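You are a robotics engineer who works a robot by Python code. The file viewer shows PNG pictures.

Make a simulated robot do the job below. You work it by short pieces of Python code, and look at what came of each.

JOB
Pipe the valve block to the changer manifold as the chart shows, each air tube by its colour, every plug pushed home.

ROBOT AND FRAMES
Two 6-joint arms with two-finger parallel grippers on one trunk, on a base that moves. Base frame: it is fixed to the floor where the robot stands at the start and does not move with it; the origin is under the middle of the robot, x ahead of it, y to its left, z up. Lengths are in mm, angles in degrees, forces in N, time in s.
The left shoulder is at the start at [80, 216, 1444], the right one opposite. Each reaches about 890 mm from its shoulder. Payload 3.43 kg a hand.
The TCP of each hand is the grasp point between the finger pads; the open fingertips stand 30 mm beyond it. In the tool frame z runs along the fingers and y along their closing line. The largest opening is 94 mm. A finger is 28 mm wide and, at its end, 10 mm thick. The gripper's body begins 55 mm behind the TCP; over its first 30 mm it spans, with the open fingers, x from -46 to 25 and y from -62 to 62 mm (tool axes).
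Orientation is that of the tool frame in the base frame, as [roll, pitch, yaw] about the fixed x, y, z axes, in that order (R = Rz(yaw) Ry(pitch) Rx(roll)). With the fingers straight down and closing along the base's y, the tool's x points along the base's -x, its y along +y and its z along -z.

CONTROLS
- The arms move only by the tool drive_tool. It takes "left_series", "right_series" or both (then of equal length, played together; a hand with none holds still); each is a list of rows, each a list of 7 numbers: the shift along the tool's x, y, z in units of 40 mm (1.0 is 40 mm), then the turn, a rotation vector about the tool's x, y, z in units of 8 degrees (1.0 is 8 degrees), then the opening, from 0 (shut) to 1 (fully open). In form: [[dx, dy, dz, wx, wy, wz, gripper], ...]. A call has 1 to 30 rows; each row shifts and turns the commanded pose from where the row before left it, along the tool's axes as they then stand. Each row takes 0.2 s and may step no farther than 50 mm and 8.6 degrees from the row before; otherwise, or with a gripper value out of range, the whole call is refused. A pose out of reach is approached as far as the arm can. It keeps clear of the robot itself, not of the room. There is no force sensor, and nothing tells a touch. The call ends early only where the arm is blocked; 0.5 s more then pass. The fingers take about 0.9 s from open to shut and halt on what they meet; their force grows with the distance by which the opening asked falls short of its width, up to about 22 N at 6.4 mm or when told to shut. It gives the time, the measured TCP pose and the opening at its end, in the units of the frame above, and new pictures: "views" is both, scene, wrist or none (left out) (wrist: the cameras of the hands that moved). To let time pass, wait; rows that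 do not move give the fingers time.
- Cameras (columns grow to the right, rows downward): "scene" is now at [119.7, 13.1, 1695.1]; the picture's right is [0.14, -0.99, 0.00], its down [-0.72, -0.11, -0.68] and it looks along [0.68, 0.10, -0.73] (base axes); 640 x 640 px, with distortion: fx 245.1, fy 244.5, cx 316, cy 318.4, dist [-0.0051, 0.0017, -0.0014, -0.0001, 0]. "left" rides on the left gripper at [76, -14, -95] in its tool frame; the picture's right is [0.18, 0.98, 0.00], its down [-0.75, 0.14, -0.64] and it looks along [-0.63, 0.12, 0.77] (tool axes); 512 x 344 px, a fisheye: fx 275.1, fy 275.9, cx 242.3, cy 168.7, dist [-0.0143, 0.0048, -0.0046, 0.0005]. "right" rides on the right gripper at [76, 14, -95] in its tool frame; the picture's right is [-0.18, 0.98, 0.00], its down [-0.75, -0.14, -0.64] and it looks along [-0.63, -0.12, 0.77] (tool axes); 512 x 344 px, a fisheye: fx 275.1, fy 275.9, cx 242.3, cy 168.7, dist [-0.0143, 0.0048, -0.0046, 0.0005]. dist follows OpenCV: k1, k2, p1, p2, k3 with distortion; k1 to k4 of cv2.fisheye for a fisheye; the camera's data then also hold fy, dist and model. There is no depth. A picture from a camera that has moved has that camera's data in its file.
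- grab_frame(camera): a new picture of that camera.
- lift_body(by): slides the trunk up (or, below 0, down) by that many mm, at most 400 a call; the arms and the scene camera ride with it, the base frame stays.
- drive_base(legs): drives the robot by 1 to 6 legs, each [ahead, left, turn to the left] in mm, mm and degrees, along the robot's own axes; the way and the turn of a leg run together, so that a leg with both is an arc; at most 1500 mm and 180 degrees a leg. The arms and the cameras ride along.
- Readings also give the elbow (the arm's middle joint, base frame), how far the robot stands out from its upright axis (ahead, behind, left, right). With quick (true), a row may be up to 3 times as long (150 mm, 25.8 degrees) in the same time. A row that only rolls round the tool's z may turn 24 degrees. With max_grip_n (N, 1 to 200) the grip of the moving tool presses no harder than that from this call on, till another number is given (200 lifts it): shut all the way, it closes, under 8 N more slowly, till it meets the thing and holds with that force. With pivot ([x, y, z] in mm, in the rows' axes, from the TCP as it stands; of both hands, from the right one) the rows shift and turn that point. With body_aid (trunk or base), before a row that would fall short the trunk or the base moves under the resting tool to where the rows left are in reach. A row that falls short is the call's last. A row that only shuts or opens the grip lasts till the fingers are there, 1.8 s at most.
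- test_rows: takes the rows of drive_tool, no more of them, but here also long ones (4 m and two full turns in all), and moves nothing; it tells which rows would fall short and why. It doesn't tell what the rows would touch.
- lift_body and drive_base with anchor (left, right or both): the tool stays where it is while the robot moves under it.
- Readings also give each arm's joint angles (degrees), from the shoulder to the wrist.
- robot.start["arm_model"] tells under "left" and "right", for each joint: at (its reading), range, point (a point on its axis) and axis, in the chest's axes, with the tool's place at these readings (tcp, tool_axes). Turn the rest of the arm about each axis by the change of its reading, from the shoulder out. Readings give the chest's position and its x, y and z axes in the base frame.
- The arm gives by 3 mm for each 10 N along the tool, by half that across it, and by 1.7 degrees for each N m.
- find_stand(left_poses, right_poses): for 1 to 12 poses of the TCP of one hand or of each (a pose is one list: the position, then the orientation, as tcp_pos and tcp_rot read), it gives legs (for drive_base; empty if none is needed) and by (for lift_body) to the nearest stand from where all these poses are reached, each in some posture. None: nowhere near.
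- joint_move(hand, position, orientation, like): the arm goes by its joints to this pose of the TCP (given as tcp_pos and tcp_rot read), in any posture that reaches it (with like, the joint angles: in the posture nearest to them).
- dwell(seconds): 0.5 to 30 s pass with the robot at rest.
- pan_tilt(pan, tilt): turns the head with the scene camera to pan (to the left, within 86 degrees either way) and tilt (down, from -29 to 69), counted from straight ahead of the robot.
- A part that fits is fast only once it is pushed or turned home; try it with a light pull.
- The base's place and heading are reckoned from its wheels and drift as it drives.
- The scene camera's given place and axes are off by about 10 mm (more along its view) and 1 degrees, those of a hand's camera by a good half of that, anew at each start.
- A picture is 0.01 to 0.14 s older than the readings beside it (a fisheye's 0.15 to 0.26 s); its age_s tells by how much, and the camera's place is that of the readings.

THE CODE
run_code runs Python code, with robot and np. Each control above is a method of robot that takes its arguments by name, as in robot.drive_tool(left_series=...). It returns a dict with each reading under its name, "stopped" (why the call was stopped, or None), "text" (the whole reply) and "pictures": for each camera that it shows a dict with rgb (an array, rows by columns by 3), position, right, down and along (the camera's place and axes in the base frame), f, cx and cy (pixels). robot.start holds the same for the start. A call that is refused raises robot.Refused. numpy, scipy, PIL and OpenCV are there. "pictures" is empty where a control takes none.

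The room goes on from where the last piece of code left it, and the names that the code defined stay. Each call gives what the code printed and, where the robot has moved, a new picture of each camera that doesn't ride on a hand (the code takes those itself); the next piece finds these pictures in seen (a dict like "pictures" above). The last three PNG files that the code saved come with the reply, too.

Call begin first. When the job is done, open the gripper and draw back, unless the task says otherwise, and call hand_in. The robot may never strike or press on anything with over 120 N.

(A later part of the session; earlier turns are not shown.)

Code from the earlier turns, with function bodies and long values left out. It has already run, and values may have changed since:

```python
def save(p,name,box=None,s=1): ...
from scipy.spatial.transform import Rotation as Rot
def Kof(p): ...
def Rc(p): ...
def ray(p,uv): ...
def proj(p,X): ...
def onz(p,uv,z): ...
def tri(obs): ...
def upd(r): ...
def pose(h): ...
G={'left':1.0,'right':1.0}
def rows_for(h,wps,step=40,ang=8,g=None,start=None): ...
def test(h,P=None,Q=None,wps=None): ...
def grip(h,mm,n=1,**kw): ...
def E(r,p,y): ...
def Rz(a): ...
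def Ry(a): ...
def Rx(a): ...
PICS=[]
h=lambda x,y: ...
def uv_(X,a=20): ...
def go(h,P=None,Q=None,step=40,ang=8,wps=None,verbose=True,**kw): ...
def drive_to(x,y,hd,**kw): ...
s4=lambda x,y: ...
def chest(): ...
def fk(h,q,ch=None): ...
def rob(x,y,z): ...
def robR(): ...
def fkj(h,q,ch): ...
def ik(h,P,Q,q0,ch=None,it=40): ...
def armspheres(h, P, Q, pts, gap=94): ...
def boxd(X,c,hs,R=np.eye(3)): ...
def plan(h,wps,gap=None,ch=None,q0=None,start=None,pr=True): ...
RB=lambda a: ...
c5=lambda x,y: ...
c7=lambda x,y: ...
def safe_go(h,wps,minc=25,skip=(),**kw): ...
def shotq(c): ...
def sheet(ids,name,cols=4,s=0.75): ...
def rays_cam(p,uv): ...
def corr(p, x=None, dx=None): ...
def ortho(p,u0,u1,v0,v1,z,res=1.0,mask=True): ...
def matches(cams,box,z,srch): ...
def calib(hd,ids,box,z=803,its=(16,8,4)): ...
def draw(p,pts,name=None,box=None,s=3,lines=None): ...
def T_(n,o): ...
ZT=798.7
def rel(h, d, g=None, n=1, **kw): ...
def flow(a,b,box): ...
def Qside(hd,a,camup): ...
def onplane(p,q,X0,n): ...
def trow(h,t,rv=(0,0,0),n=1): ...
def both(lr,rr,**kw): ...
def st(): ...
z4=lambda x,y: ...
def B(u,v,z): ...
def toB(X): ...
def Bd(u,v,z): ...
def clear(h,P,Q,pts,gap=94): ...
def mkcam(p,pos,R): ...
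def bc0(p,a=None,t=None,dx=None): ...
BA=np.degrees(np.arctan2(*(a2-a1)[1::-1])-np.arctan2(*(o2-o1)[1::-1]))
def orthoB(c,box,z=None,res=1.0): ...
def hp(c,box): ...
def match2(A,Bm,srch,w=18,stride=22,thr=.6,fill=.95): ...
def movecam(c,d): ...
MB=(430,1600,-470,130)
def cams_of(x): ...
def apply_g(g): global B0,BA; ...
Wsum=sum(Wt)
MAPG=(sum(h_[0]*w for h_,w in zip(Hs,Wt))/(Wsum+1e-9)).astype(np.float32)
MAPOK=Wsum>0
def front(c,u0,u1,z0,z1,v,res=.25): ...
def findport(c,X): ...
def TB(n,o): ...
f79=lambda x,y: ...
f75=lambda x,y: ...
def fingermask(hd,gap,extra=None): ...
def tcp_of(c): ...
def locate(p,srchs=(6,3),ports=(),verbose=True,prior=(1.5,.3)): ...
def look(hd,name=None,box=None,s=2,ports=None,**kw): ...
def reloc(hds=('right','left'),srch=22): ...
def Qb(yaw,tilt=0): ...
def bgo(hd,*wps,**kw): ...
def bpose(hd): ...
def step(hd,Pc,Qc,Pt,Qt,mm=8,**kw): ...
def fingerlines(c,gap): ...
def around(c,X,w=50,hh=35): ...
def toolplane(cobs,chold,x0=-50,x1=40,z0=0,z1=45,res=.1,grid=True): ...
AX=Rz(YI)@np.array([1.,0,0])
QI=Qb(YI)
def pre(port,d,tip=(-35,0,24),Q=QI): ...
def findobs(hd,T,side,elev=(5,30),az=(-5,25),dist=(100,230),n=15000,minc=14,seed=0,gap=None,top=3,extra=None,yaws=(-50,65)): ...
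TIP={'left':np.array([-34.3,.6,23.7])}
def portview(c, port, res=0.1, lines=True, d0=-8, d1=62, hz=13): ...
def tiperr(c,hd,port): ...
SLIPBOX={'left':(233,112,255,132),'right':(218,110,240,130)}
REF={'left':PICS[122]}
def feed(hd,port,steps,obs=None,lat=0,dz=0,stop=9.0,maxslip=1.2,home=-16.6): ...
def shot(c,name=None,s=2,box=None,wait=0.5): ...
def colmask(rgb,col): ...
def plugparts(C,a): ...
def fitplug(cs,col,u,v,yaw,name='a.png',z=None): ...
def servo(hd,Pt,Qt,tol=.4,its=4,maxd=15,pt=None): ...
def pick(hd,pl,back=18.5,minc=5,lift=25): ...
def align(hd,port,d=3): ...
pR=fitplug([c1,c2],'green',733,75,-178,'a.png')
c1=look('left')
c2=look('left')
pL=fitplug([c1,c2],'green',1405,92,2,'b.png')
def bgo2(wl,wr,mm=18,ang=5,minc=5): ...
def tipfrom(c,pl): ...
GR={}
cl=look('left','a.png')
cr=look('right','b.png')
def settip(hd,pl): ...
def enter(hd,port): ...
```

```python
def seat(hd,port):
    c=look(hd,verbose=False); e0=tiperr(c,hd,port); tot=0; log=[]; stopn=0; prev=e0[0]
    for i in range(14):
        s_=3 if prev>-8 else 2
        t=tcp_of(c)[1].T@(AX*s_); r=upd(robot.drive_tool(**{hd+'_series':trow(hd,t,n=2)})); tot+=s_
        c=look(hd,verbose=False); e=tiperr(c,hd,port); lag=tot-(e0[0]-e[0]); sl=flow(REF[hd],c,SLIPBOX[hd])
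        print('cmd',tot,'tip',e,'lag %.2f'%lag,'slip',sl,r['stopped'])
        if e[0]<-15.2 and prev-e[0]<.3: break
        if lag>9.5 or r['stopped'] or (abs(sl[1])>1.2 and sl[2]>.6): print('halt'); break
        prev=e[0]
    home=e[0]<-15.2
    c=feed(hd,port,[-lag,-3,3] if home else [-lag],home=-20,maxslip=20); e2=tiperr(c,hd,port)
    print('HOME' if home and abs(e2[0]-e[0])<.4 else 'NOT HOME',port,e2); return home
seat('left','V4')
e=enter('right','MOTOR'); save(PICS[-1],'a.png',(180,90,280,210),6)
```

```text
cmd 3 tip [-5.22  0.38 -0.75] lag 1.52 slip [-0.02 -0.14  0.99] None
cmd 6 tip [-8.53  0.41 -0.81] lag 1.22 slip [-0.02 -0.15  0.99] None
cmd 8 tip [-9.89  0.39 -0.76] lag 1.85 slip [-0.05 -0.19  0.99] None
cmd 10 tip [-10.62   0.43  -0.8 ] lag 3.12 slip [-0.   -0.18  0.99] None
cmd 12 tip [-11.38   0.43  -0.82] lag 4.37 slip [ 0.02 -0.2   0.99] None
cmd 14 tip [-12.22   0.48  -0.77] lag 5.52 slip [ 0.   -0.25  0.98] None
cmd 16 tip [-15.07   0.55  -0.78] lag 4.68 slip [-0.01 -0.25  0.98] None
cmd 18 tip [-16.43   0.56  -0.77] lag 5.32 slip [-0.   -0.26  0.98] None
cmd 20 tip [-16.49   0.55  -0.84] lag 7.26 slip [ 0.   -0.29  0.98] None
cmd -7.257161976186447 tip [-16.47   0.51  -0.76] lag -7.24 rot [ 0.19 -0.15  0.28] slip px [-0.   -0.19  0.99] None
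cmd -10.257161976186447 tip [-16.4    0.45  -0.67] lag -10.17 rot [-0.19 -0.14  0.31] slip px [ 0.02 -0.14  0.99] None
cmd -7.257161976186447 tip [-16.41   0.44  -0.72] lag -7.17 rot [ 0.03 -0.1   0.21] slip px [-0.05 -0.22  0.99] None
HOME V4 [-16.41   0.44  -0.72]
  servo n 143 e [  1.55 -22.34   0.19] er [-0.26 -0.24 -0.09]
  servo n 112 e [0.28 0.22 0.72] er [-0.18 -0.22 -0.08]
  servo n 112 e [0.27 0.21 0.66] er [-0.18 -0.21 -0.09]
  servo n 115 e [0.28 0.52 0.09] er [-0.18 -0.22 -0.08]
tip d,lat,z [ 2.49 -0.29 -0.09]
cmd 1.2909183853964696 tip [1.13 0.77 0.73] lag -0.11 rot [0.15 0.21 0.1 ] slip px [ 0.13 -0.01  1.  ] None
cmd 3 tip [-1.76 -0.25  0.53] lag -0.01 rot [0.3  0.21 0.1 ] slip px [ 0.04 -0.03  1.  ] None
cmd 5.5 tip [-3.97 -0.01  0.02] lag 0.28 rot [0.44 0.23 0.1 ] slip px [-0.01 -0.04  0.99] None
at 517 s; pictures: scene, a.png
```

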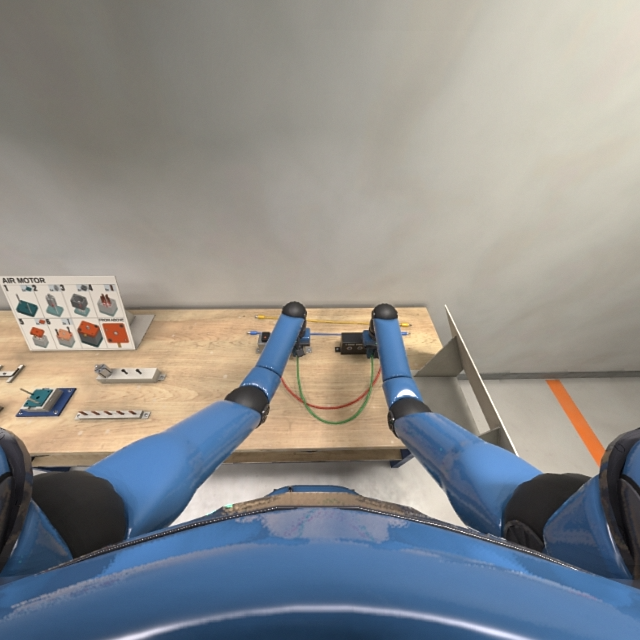

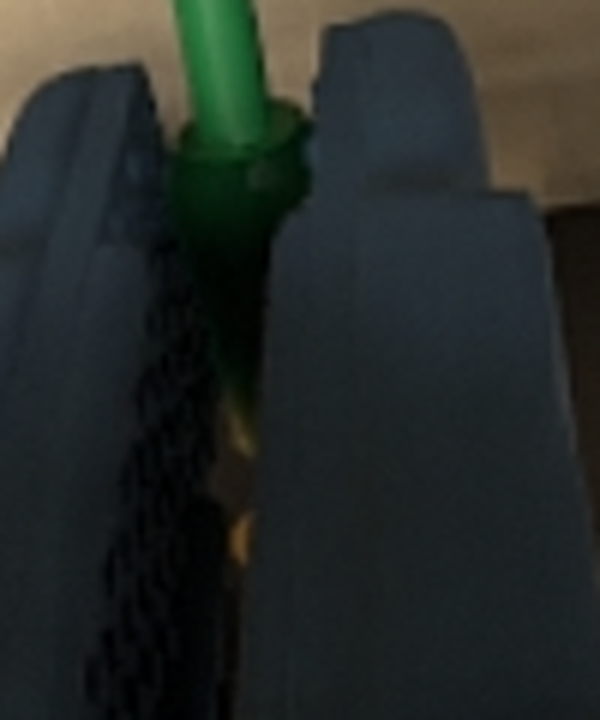

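```python
if seat('right','MOTOR'):
    G['left']=G['right']=22/94; both(trow('left',(0,0,0),n=4),trow('right',(0,0,0),n=4))
    both(trow('left',(0,0,-50),n=4),trow('right',(0,0,-50),n=4))
    G['left']=G['right']=1
    bgo2([((1040,-150,960),Qb(-90,-5)),((1080,-110,950),Qb(-90,-15))],[((750,-150,960),Qb(-90,-5)),((770,-110,950),Qb(-90,-15))],mm=30)
    cl=look('left','a.png');cr=look('right','b.png')
```

```text
cmd 3 tip [-5.55 -0.   -0.01] lag 1.50 slip [-0.01 -0.04  0.99] None
cmd 6 tip [-9.48  0.01 -0.  ] lag 0.57 slip [-0.02 -0.07  0.98] None
cmd 8 tip [-10.07   0.01   0.01] lag 1.98 slip [ 0.01 -0.05  0.98] None
cmd 10 tip [-10.7    0.02  -0.02] lag 3.35 slip [ 0.01 -0.02  0.98] None
cmd 12 tip [-11.86   0.02  -0.06] lag 4.19 slip [-0.04 -0.01  0.98] None
cmd 14 tip [-14.78   0.    -0.05] lag 3.28 slip [-0.04 -0.05  0.98] None
cmd 16 tip [-15.9    0.    -0.08] lag 4.15 slip [-0.03 -0.04  0.98] None
cmd 18 tip [-15.99   0.03  -0.25] lag 6.06 slip [-0.   -0.1   0.97] None
cmd -6.060874357628615 tip [-15.96   0.02  -0.07] lag -6.03 rot [0.29 0.23 0.09] slip px [-0.07 -0.04  0.98] None
cmd -9.060874357628615 tip [-15.92   0.01  -0.01] lag -8.99 rot [-0.09  0.23  0.09] slip px [-0.08 -0.04  0.98] None
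cmd -6.060874357628615 tip [-15.93   0.01  -0.05] lag -6.00 rot [0.16 0.24 0.08] slip px [ 0.03 -0.13  0.98] None
HOME MOTOR [-15.93   0.01  -0.05]
pic 276 left
loc left 251 2 d [-1.35 -2.12 -1.96 -0.03  0.13  0.14] med px 0.06
pic 277 right
loc right 137 2 d [-0.85  0.17 -0.27  0.04 -0.03 -0.1 ] med px 0.08
at 536 s; pictures: scene, a.png, b.png
```

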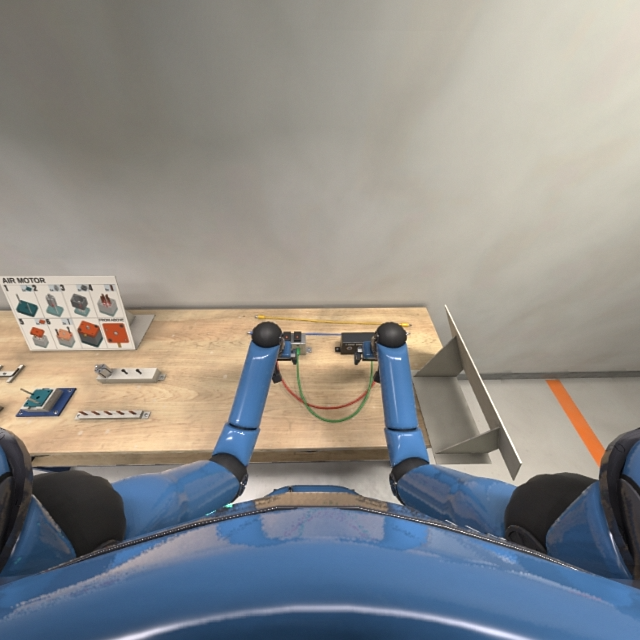

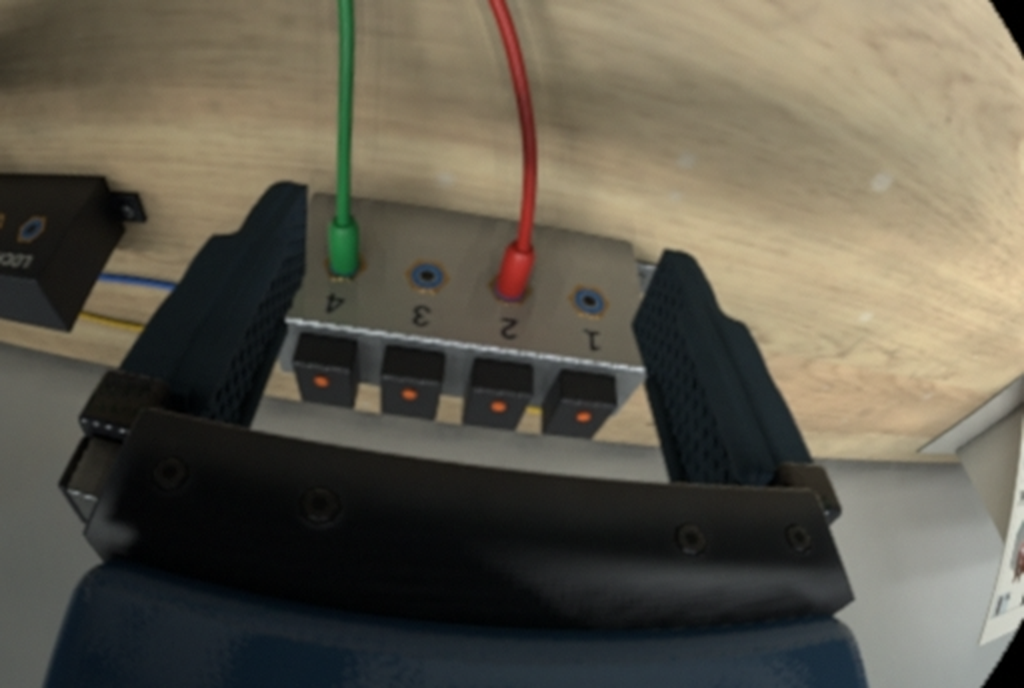

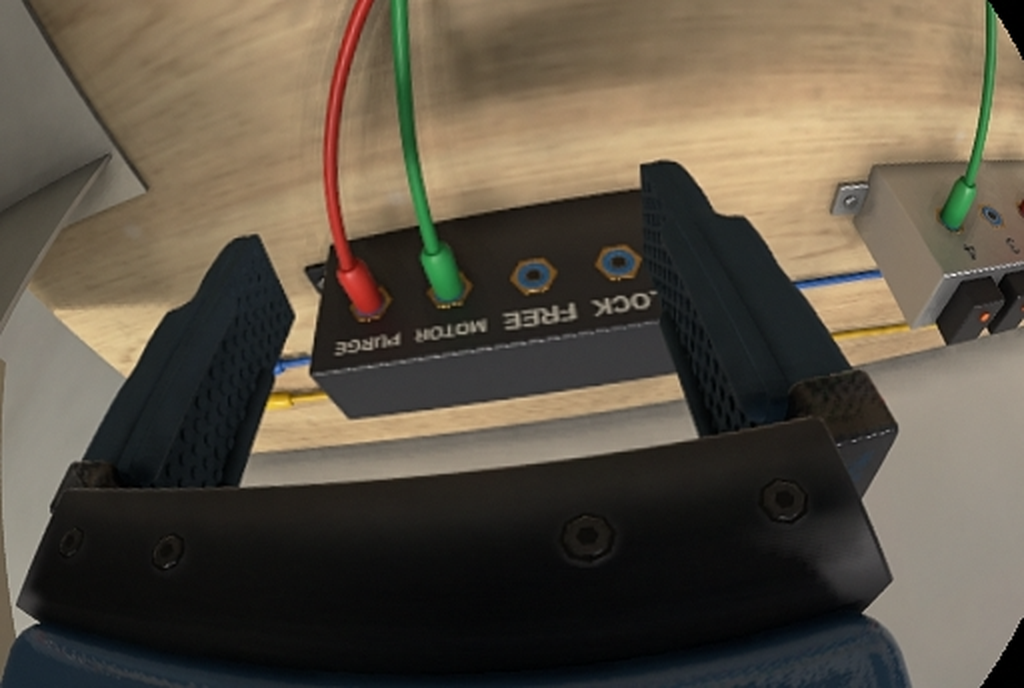

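```python
def chat(u,v,z,hd_=-90):
    return B(u,v,z),Rz(BA+hd_)
def scan(u,v,z,poses,gap=28):
    out=[]
    for hd,P_,Q_ in poses:
        q,e,pts=ik(hd,B(*P_),Rz(BA)@Q_,[0,40,0,40,0,-85,0],chat(u,v,z),it=80); cl_=clear(hd,B(*P_),Rz(BA)@Q_,pts,gap); cl_.pop('other'); cl_.pop('bench')
        k=min(cl_,key=cl_.get); out.append('%s e%.0f el%.0f w%.0f %s %.0f pk %.0f'%(hd[0],e,q[3],q[5],k,cl_[k],cl_['parked']))
    print((u,v,z),' | '.join(out))
ps=[('left',(1217,-326,830),Qb(0)),('left',(1280,-326,830),Qb(0)),('right',(645,-326,830),Qb(-180)),('right',(645,-326,875),Qb(-180)),('right',(680,-280,990),Qb(-170))]
for u in(960,1000):
    for v in(390,360):
        for z in(1300,1250,1200): scan(u,v,z,ps)
print(toB(chest()[0]))
cc=PICS[64]; 
for q in [z4(452,922),z4(478,924),z4(452,745),z4(740,915)]: print(Rz(-20)@onz(cc,q,0))
```

```text
(960, 390, 1300) l e63 el14 w-75 valve 22 pk 554 | l e15 el2 w-69 valve 58 pk 557 | r e15 el2 w-69 man 15 pk 36 | r e0 el24 w-84 parked 25 pk 25 | r e9 el69 w-115 parked 55 pk 55
(960, 390, 1250) l e0 el33 w-89 valve 22 pk 539 | l e0 el25 w-85 valve 58 pk 547 | r e0 el26 w-86 man 15 pk 44 | r e0 el39 w-96 parked 33 pk 33 | r e40 el71 w-115 parked 55 pk 55
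(960, 390, 1200) l e0 el44 w-99 valve 22 pk 534 | l e0 el39 w-97 valve 58 pk 540 | r e0 el40 w-97 man 15 pk 56 | r e0 el46 w-104 man 33 pk 41 | r e69 el72 w-115 parked 55 pk 55
(960, 360, 1300) l e0 el41 w-88 valve 22 pk 541 | l e0 el36 w-86 valve 58 pk 554 | r e0 el36 w-86 man 15 pk 45 | r e0 el47 w-96 man 33 pk 33 | r e34 el79 w-115 parked 55 pk 55
(960, 360, 1250) l e0 el52 w-98 valve 22 pk 537 | l e0 el48 w-96 valve 58 pk 544 | r e0 el48 w-96 man 15 pk 56 | r e0 el55 w-104 man 33 pk 41 | r e67 el81 w-115 parked 55 pk 55
(960, 360, 1200) l e0 el59 w-106 valve 22 pk 532 | l e0 el55 w-104 valve 58 pk 536 | r e0 el56 w-105 man 15 pk 65 | r e0 el60 w-111 man 33 pk 48 | r e99 el82 w-115 parked 54 pk 54
(1000, 390, 1300) l e5 el2 w-65 valve 22 pk 569 | l e10 el2 w-68 valve 58 pk 591 | r e21 el2 w-69 man 15 pk 43 | r e4 el22 w-83 parked 32 pk 32 | r e4 el67 w-115 parked 55 pk 55
(1000, 390, 1250) l e0 el34 w-90 valve 22 pk 568 | l e0 el31 w-88 valve 58 pk 582 | r e2 el8 w-76 man 15 pk 44 | r e0 el33 w-93 man 33 pk 37 | r e35 el69 w-115 parked 55 pk 55
(1000, 390, 1200) l e0 el45 w-99 valve 22 pk 567 | l e0 el43 w-98 valve 58 pk 576 | r e0 el34 w-94 man 15 pk 59 | r e0 el42 w-102 man 33 pk 44 | r e63 el70 w-115 parked 55 pk 55
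(1000, 360, 1300) l e0 el42 w-89 valve 22 pk 568 | l e0 el40 w-88 valve 58 pk 587 | r e0 el30 w-83 man 15 pk 48 | r e0 el43 w-93 man 33 pk 38 | r e29 el77 w-115 parked 55 pk 55
(1000, 360, 1250) l e0 el52 w-98 valve 22 pk 567 | l e0 el51 w-98 valve 58 pk 580 | r e0 el44 w-94 man 15 pk 61 | r e0 el51 w-102 man 33 pk 46 | r e62 el79 w-115 parked 55 pk 55
(1000, 360, 1200) l e0 el59 w-106 valve 22 pk 567 | l e0 el58 w-106 valve 58 pk 575 | r e0 el52 w-103 man 15 pk 68 | r e0 el57 w-109 man 33 pk 52 | r e93 el80 w-115 parked 55 pk 55
[ 959.86  412.48 1390.6 ]
[496.12  83.81   0.  ]
[493.6   43.48   0.  ]
[788.56  89.5    0.  ]
[ 510.78 -364.64    0.  ]
at 536 s; pictures: none, as the robot has not moved
```

```python
T=B(990,367,0); a=drive_to(T[0],T[1],BA-90)
reloc(); print(toB(chest()[0]))
G['left']=G['right']=60/94
bgo('left',((1200,-190,960),Qb(-70,-10)),((1250,-270,930),Qb(-30)),minc=15)
bgo('right',((760,-190,975),Qb(-100,-10)),((700,-255,965),Qb(-130,-5)),minc=15)
a=upd(robot.lift_body(by=-50,anchor='both')); print(a['stopped'],toB(chest()[0])); st()
```

```text
stopped in leg 1: the robot was blocked (the scanner: something stands in the base's way); the commanded pose is now the measured one [788.1, 724.0, -67.6] [550.0, 364.0, 345.0, 337.0]
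loc right 97 2 d [-1.01 -0.36 -0.6   0.03 -0.02 -0.07] med px 0.08
loc left 214 2 d [-0.32 -1.81 -2.54 -0.1   0.06  0.09] med px 0.05
frame 22.171077309598367 [21.98  8.68  0.  ] shift [-0.66 -1.08 -1.57] 0.012547274927806482
[ 980.53  375.24 1392.  ]
NOT RUN err 0.0 {'valve': 10} [  5.32  37.27   0.    60.96   0.   -98.23  54.58]
right [765.5  36.4 964.2] [-179.9    5.    72. ] 59.5 J [   5.9   32.8    0.    75.2   -3.1 -103.7   33.6]
None [ 980.68  376.15 1344.5 ]
left [1101.8  -144.13  948.6 ] [-179.8    15.3    90.03] 93.7 [ -14.   13.    0.  112.   -4. -109.   12.]
right [ 698.94 -256.94  963.8 ] [-179.9     5.3    49.73] 59.5 [   6.   35.    0.   80.   -3. -111.   33.]
at 544 s; pictures: scene
```

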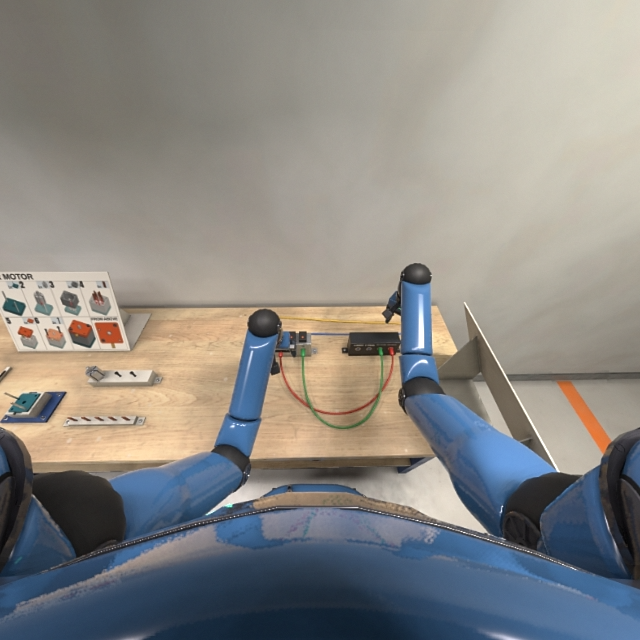

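```python
bgo('left',((1240,-170,940),Qb(-70,-10)),((1260,-290,910),Qb(-30)),minc=12)
bgo('right',((640,-310,930),Qb(-150,-5)),minc=15)
a=upd(robot.lift_body(by=-55,anchor='both')); print(a['stopped'],toB(chest()[0])); st()
bgo('left',((1245,-320,875),Qb(-25)),minc=12); c1=look('left','c.png')
bgo('left',((1225,-328,868),Qb(0)),minc=12); c2=look('left')
pL=fitplug([c1,c2],'blue',1235,-326,0,'a.png')
yL=fitplug([c1,c2],'yellow',1215,-420,-3,'b.png')
```

```text
NOT RUN err 0.0 {'valve': 10} [  6.08  42.21   0.    56.94   0.01 -99.15  53.82]
right [731.9 -35.7 929.2] [-180.     4.4   52.4] 59.5 J [ 10.7  46.3   0.   52.9  -3.4 -96.2  48.8]
None [ 981.68  375.95 1312.2 ]
left [1104.41 -145.41  950.2 ] [-179.8    15.3    90.03] 93.7 [ -14.   15.    0.  115.   -4. -115.   12.]
right [ 640.61 -309.19  929.2 ] [179.9    4.7   30.23] 59.5 [  11.   47.    0.   58.   -4. -101.   48.]
NOT RUN err 0.1 {'valve': -19} [  4.3   49.55   0.    42.58   0.01 -92.11  60.59]
pic 280 left
loc left 208 2 d [ 0.36 -0.5  -2.16 -0.12  0.08  0.06] med px 0.06
NOT RUN err 0.1 {'valve': -15} [  2.44  52.18   0.    35.93   0.01 -88.1   87.45]
loc left 208 2 d [ 0.37 -0.66 -2.52 -0.12  0.08  0.06] med px 0.05
plug blue [1262.39 -324.44  -17.67]
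plug yellow [1379.28 -544.78  -63.62]
at 547 s; pictures: scene, c.png, a.png, b.png
```

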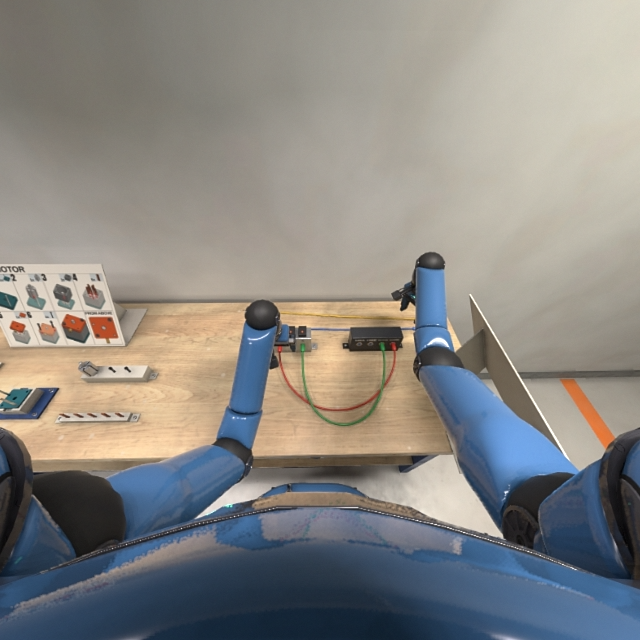

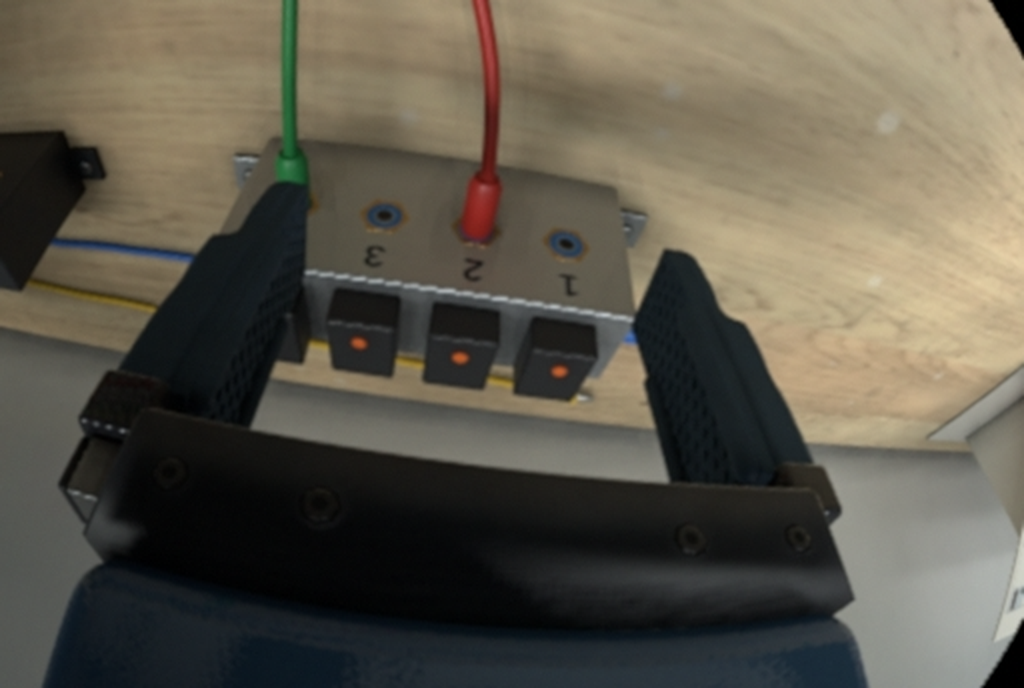

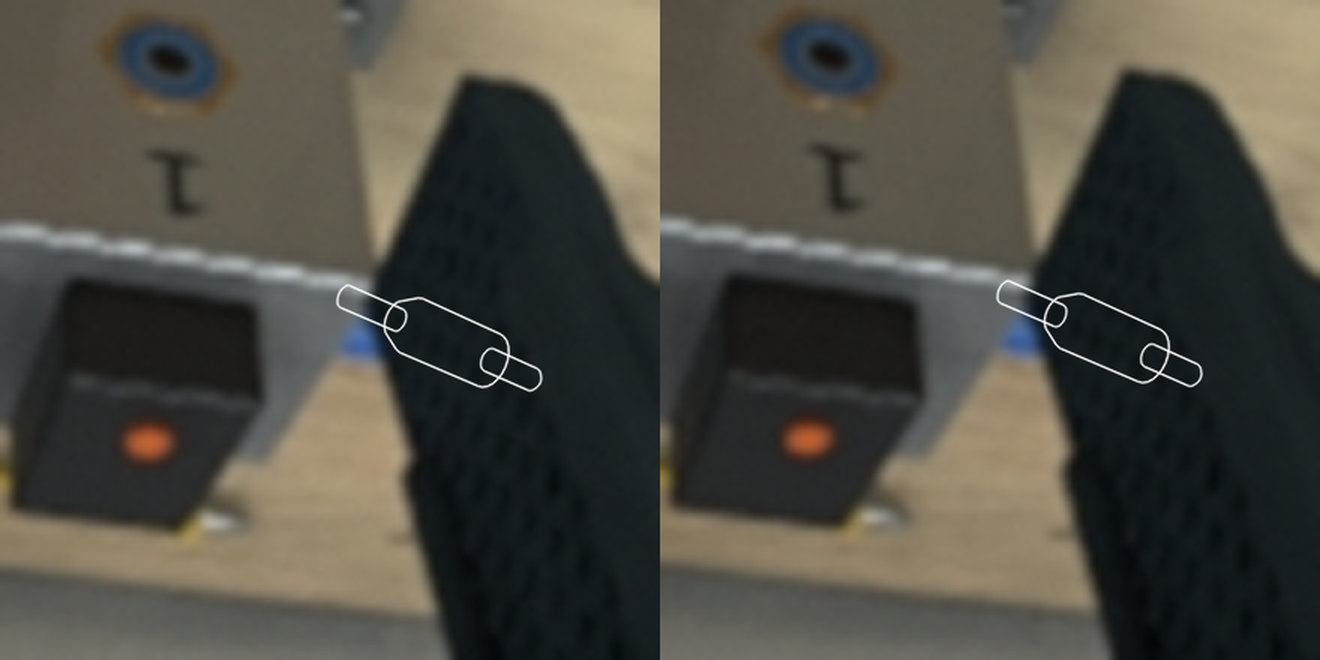

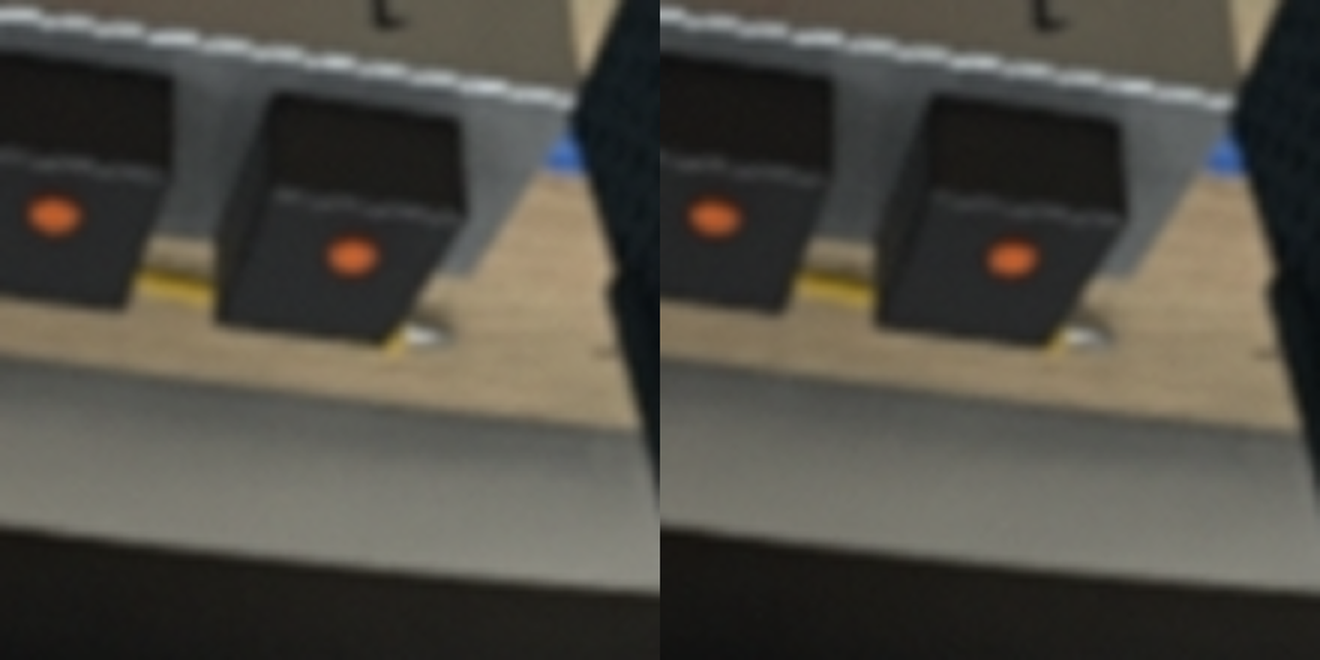

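```python
ok=bgo('left',((1150,-140,935),Qb(-90,-18)),((1290,-160,920),Qb(-80,-15)),((1290,-300,895),Qb(-40)),minc=12)
if ok:
    a=upd(robot.lift_body(by=-30,anchor='both')); print(a['stopped'],toB(chest()[0]))
    ok=bgo('left',((1250,-325,875),Qb(-25)),minc=12); c1=look('left')
    ok=ok and bgo('left',((1225,-330,868),Qb(0)),minc=12); c2=look('left','c.png')
    if ok:
        pL=fitplug([c1,c2],'blue',1235,-326,0,'a.png')
        yL=fitplug([c1,c2],'yellow',1215,-420,-3,'b.png')
```

```text
left [1327.4  217.6  892.2] [-179.9   -0.2  162.3] 59.3 J [  8.6  45.4   0.   53.8   0.1 -99.3  41.4]
None [ 981.9   375.43 1283.1 ]
left [1301.3  179.2  875.8] [-179.9    0.4  177.3] 59.3 J [  4.6  50.6   0.   45.8  -0.2 -96.2  60.3]
loc left 157 0 d [-0.53 -1.47 -0.49 -0.14  0.07  0.01] med px 0.07
left [1281.9  165.2  867. ] [ 179.9   -0.1 -158. ] 59.3 J [  2.5  52.4   0.   40.9   0.1 -93.4  87.2]
pic 283 left
loc left 31 0 d [ 1.27 -2.65 -0.69 -0.19  0.03  0.26] med px 0.15
plug blue [1237.03 -320.04    0.41]
plug yellow [1217.73 -411.85   -4.08]
at 555 s; pictures: scene, c.png, a.png, b.png
```

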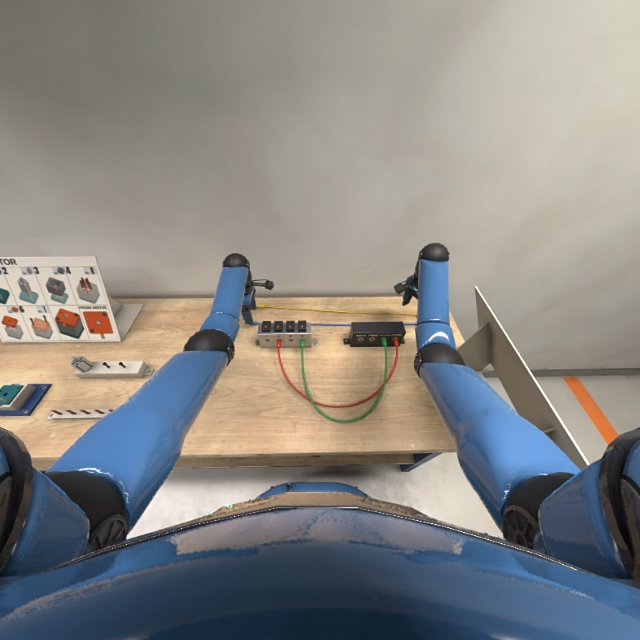

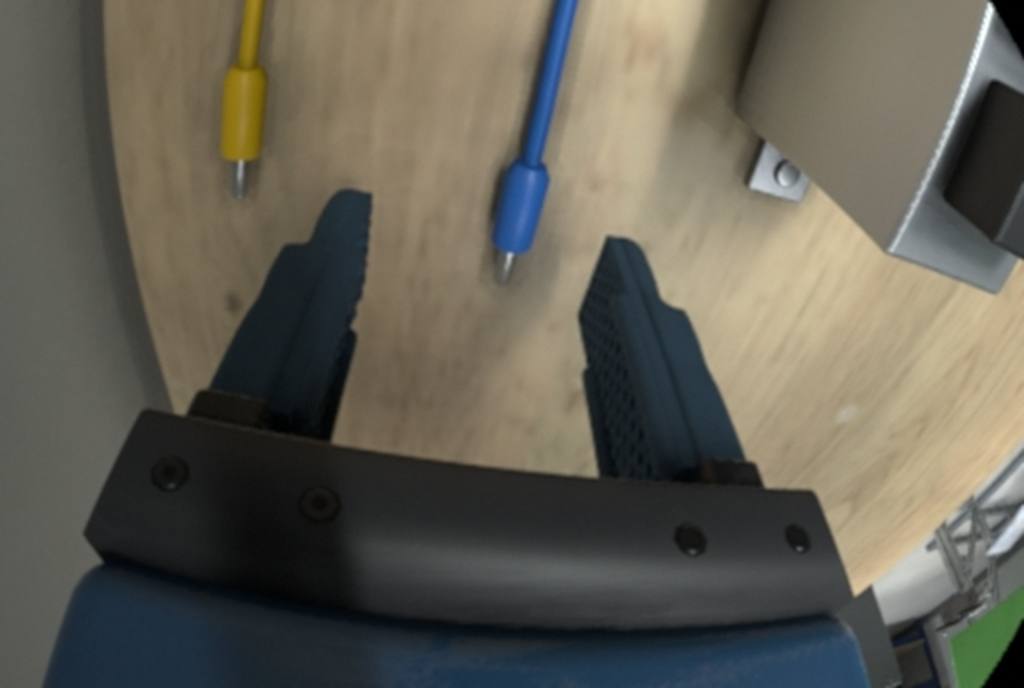

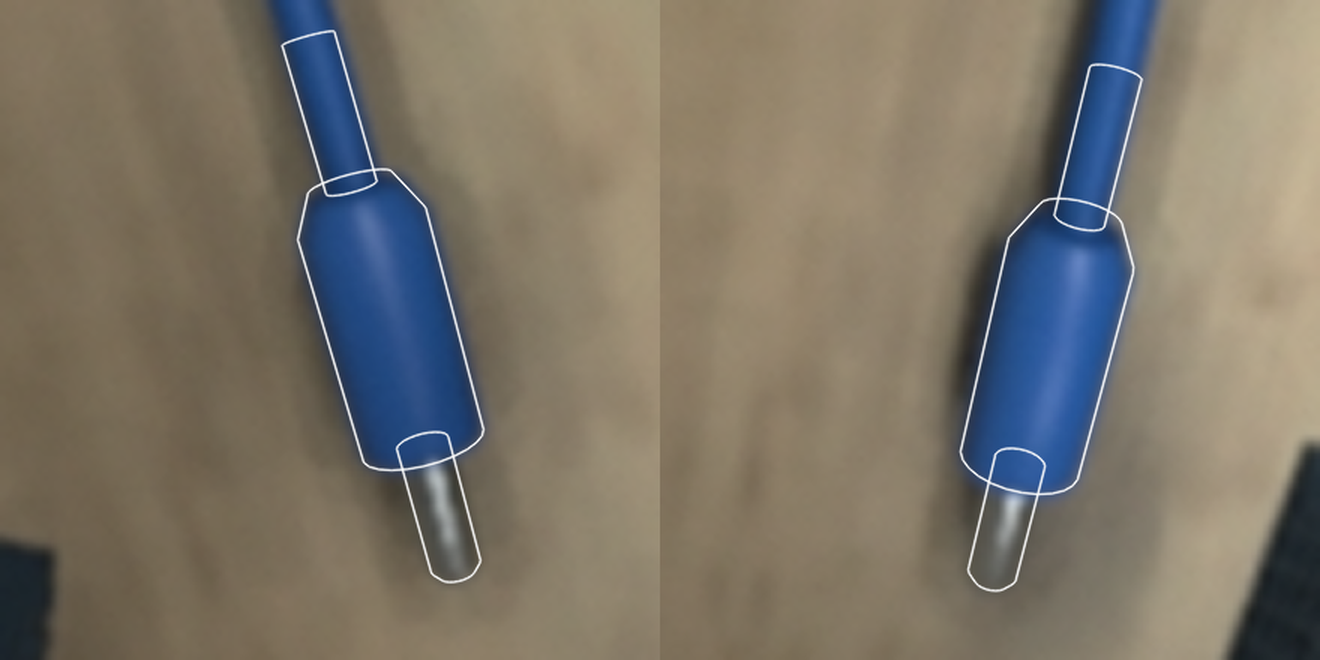

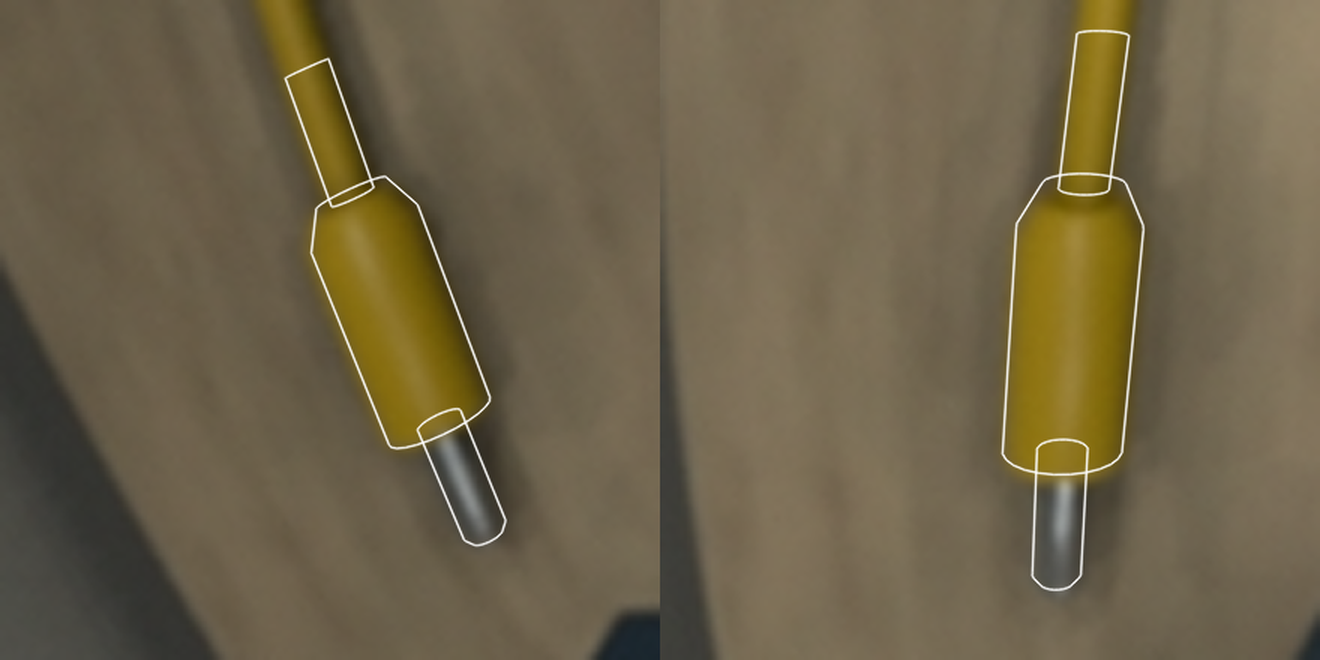

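```python
MSUM=MAPG*Wsum
def addmap(c,k=1.):
    global MAPG,MAPOK,MSUM,Wsum
    g,ok,w=hp(c,MB); w=ok*w**3*k*(2 if c['cam']=='right' else 1)
    MSUM=MSUM+g*w; Wsum=Wsum+w; MAPG=(MSUM/(Wsum+1e-9)).astype(np.float32); MAPOK=Wsum>0
addmap(c1); c2=locate(PICS[283]); addmap(c2)
pL=fitplug([c1,c2],'blue',1237,-320,0,None); yL=fitplug([c1,c2],'yellow',1217,-412,-4,None)
GR['left']=pick('left',pL,lift=0)
if GR['left'] is not None:
    print(tipfrom(GR['left'],pL)); P_,Q_=bpose('left')
    bgo('left',(P_+[3,0,8],Q_),(P_+[62,0,8],Q_),minc=0,step=12)
    cr=look('right'); addmap(cr)
    ok=bgo('right',((655,-322,885),Qb(-160)),minc=12); c1=look('right'); addmap(c1)
    ok=ok and bgo('right',((648,-325,870),Qb(-180)),minc=12); c2=look('right','c.png'); addmap(c2)
    if ok:
        pR=fitplug([c1,c2],'blue',627,-325,-180,'a.png'); yR=fitplug([c1,c2],'yellow',553,-373,175,'b.png')
```

```text
loc left 41 0 d [ 0.36 -2.16  0.55 -0.23  0.08  0.08] med px 0.15
plug blue [1236.81 -319.88    0.35]
plug yellow [1217.28 -412.04   -4.18]
left gap 27.0 None
left [1271.1  172.3  851.7] [ 179.8    0.  -157.5] 27.0 J [  1.9  49.2   0.   44.4   0.  -93.7  88.4]
  servo n 46 e [ 0.76  1.73 -1.33] er [-0.18  0.01 -0.1 ]
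  servo n 48 e [-0.32  0.39 -0.75] er [-0.2   0.05 -0.12]
  servo n 44 e [ -0.19   0.34 -20.72] er [-0.18  0.05 -0.13]
  servo n 34 e [0.62 0.28 0.15] er [-0.09 -0.05 -0.05]
  servo n 34 e [-0.56 -0.47  0.62] er [-0.07 -0.02 -0.05]
  servo n 32 e [-0.44 -0.17 -0.03] er [-0.18 -0.08 -0.05]
left gap 12.2 None
gripped at [ 0.71 -0.5   0.09]
[-33.82   0.38  24.35]
left [1329.8  195.2  838.4] [ 179.8   -0.1 -157.5] 12.2 J [  7.7  51.3   0.   38.    0.  -89.5  82.6]
loc right 120 0 d [-1.07  2.11 -1.5   0.21 -0.01 -0.09] med px 0.09
right [750.3 -42.5 884. ] [-179.7    0.1   42. ] 59.5 J [ 10.2  52.2   0.   44.4  -0.1 -96.6  59.9]
loc right 56 0 d [-0.34  0.73  0.46  0.06  0.13 -0.17] med px 0.12
right [744.8 -47.4 869.6] [180.    0.   22.1] 59.5 J [ 10.9  53.4   0.   39.4   0.  -92.6  79.3]
pic 293 right
loc right 48 0 d [-1.94  1.6  -1.17  0.17  0.24 -0.35] med px 0.10
plug blue [ 628.88 -321.86 -180.3 ]
plug yellow [ 549.78 -368.72  176.63]
at 568 s; pictures: scene, c.png, a.png, b.png
```

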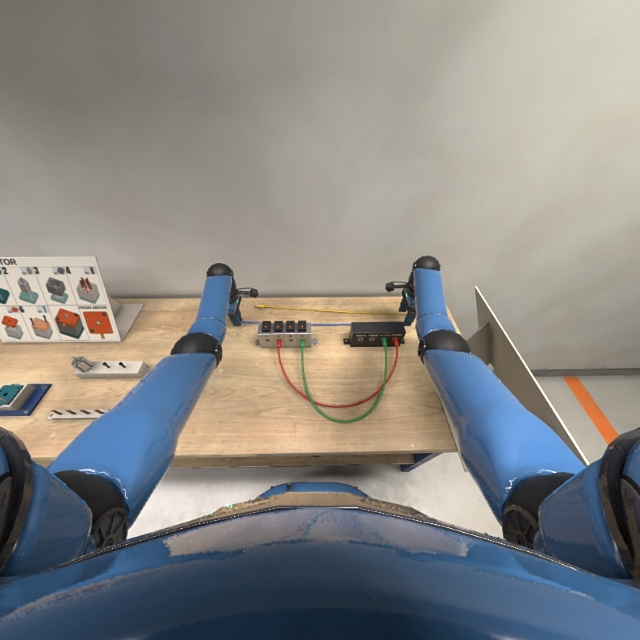

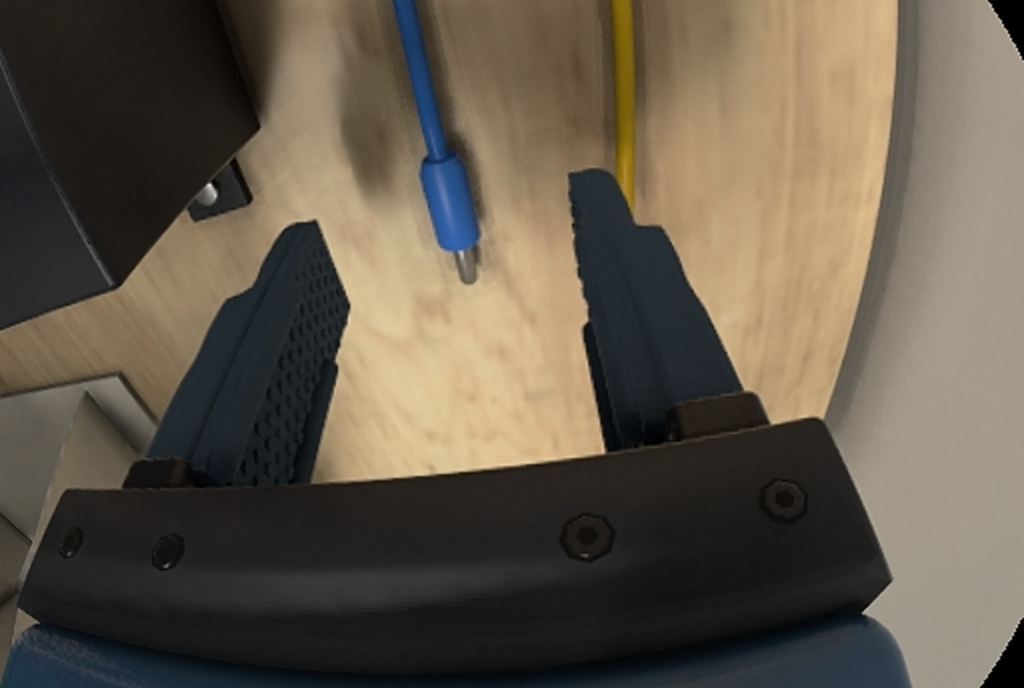

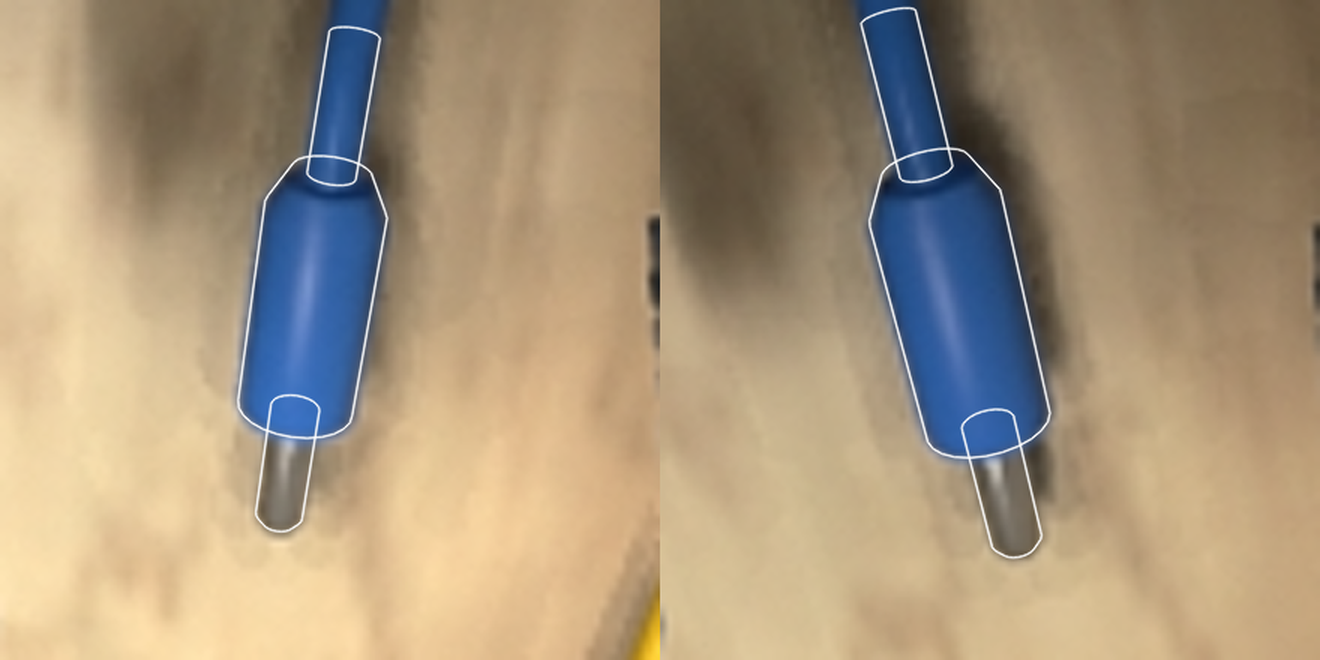

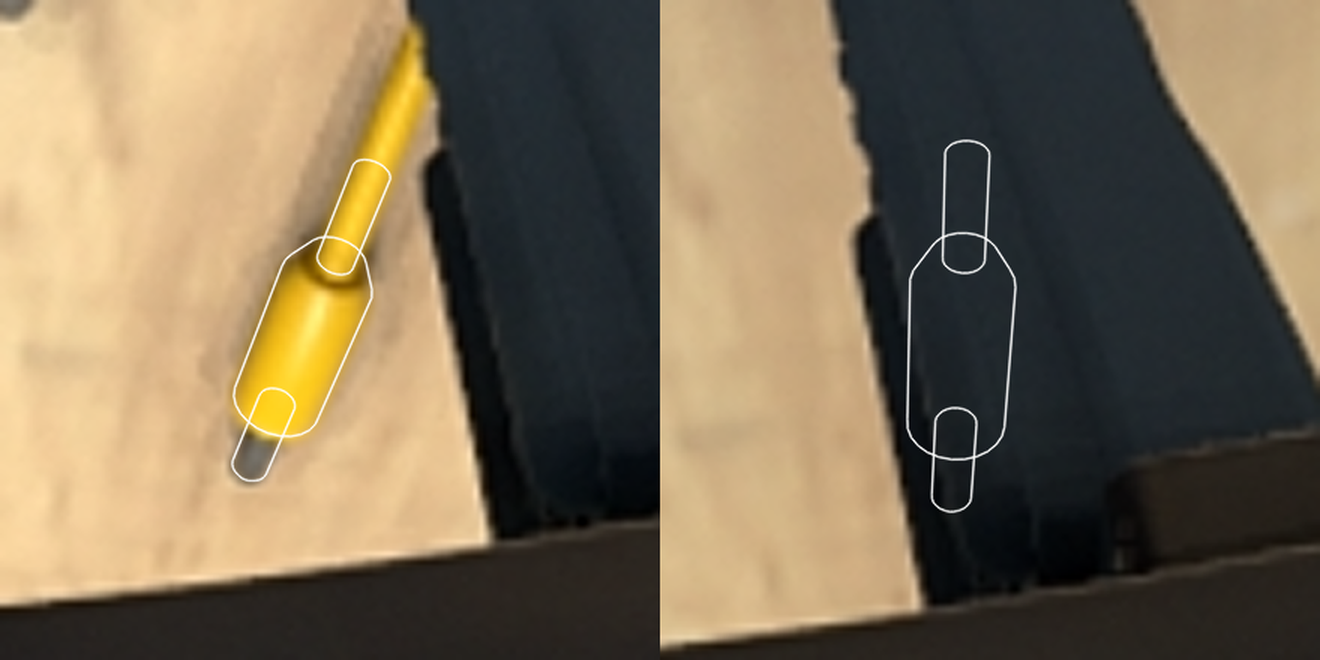

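```python
GR['right']=pick('right',pR,lift=0)
if GR['right'] is not None:
    print(tipfrom(GR['right'],pR))
    Pl,Ql=bpose('left');Pr,Qr=bpose('right')
    bgo2([(Pl+[-3,0,32],Ql)],[(Pr+[0,0,25],Qr)])
    bgo2([(Pl+[12,0,45],Ql)],[(Pr+[22,-3,53],Qr)])
    a=upd(robot.lift_body(by=140)); print(a['stopped'],toB(chest()[0])); st()
    s=shot('scene','a.png',s=4,box=(170,230,470,450)); shot('left','b.png')
```

```text
right gap 27.7 None
right [741.3 -44.1 850.4] [179.9   0.1  21.8] 27.7 J [ 11.   52.6   0.   37.4   0.  -89.8  79.5]
  servo n 40 e [ 1.52 -1.86  0.67] er [-0.1  -0.07  0.34]
  servo n 40 e [-0.06 -0.11  0.24] er [ 0.04 -0.09  0.34]
  servo n 40 e [  0.03  -0.1  -19.76] er [ 0.02 -0.05  0.32]
  servo n 36 e [ 0.34 -0.15 -0.76] er [ 0.   -0.    0.17]
  servo n 34 e [ 0.24  0.04 -0.29] er [-0.07 -0.03  0.19]
right gap 12.7 None
gripped at [-0.36  0.15  0.27]
[-34.13   0.28  24.59]
None [ 980.16  375.93 1421.3 ]
left [1295.12 -319.23 1021.5 ] [ 179.8     0.   -179.47] 12.2 [  9.  51.   0.  47.   0. -98.  81.]
right [ 669.95 -326.22 1024.3 ] [179.9    0.1   -0.37] 12.7 [  9.  52.   0.  44.  -0. -96.  82.]
pic 300 scene
pic 301 left
at 582 s; pictures: scene, a.png, b.png
```

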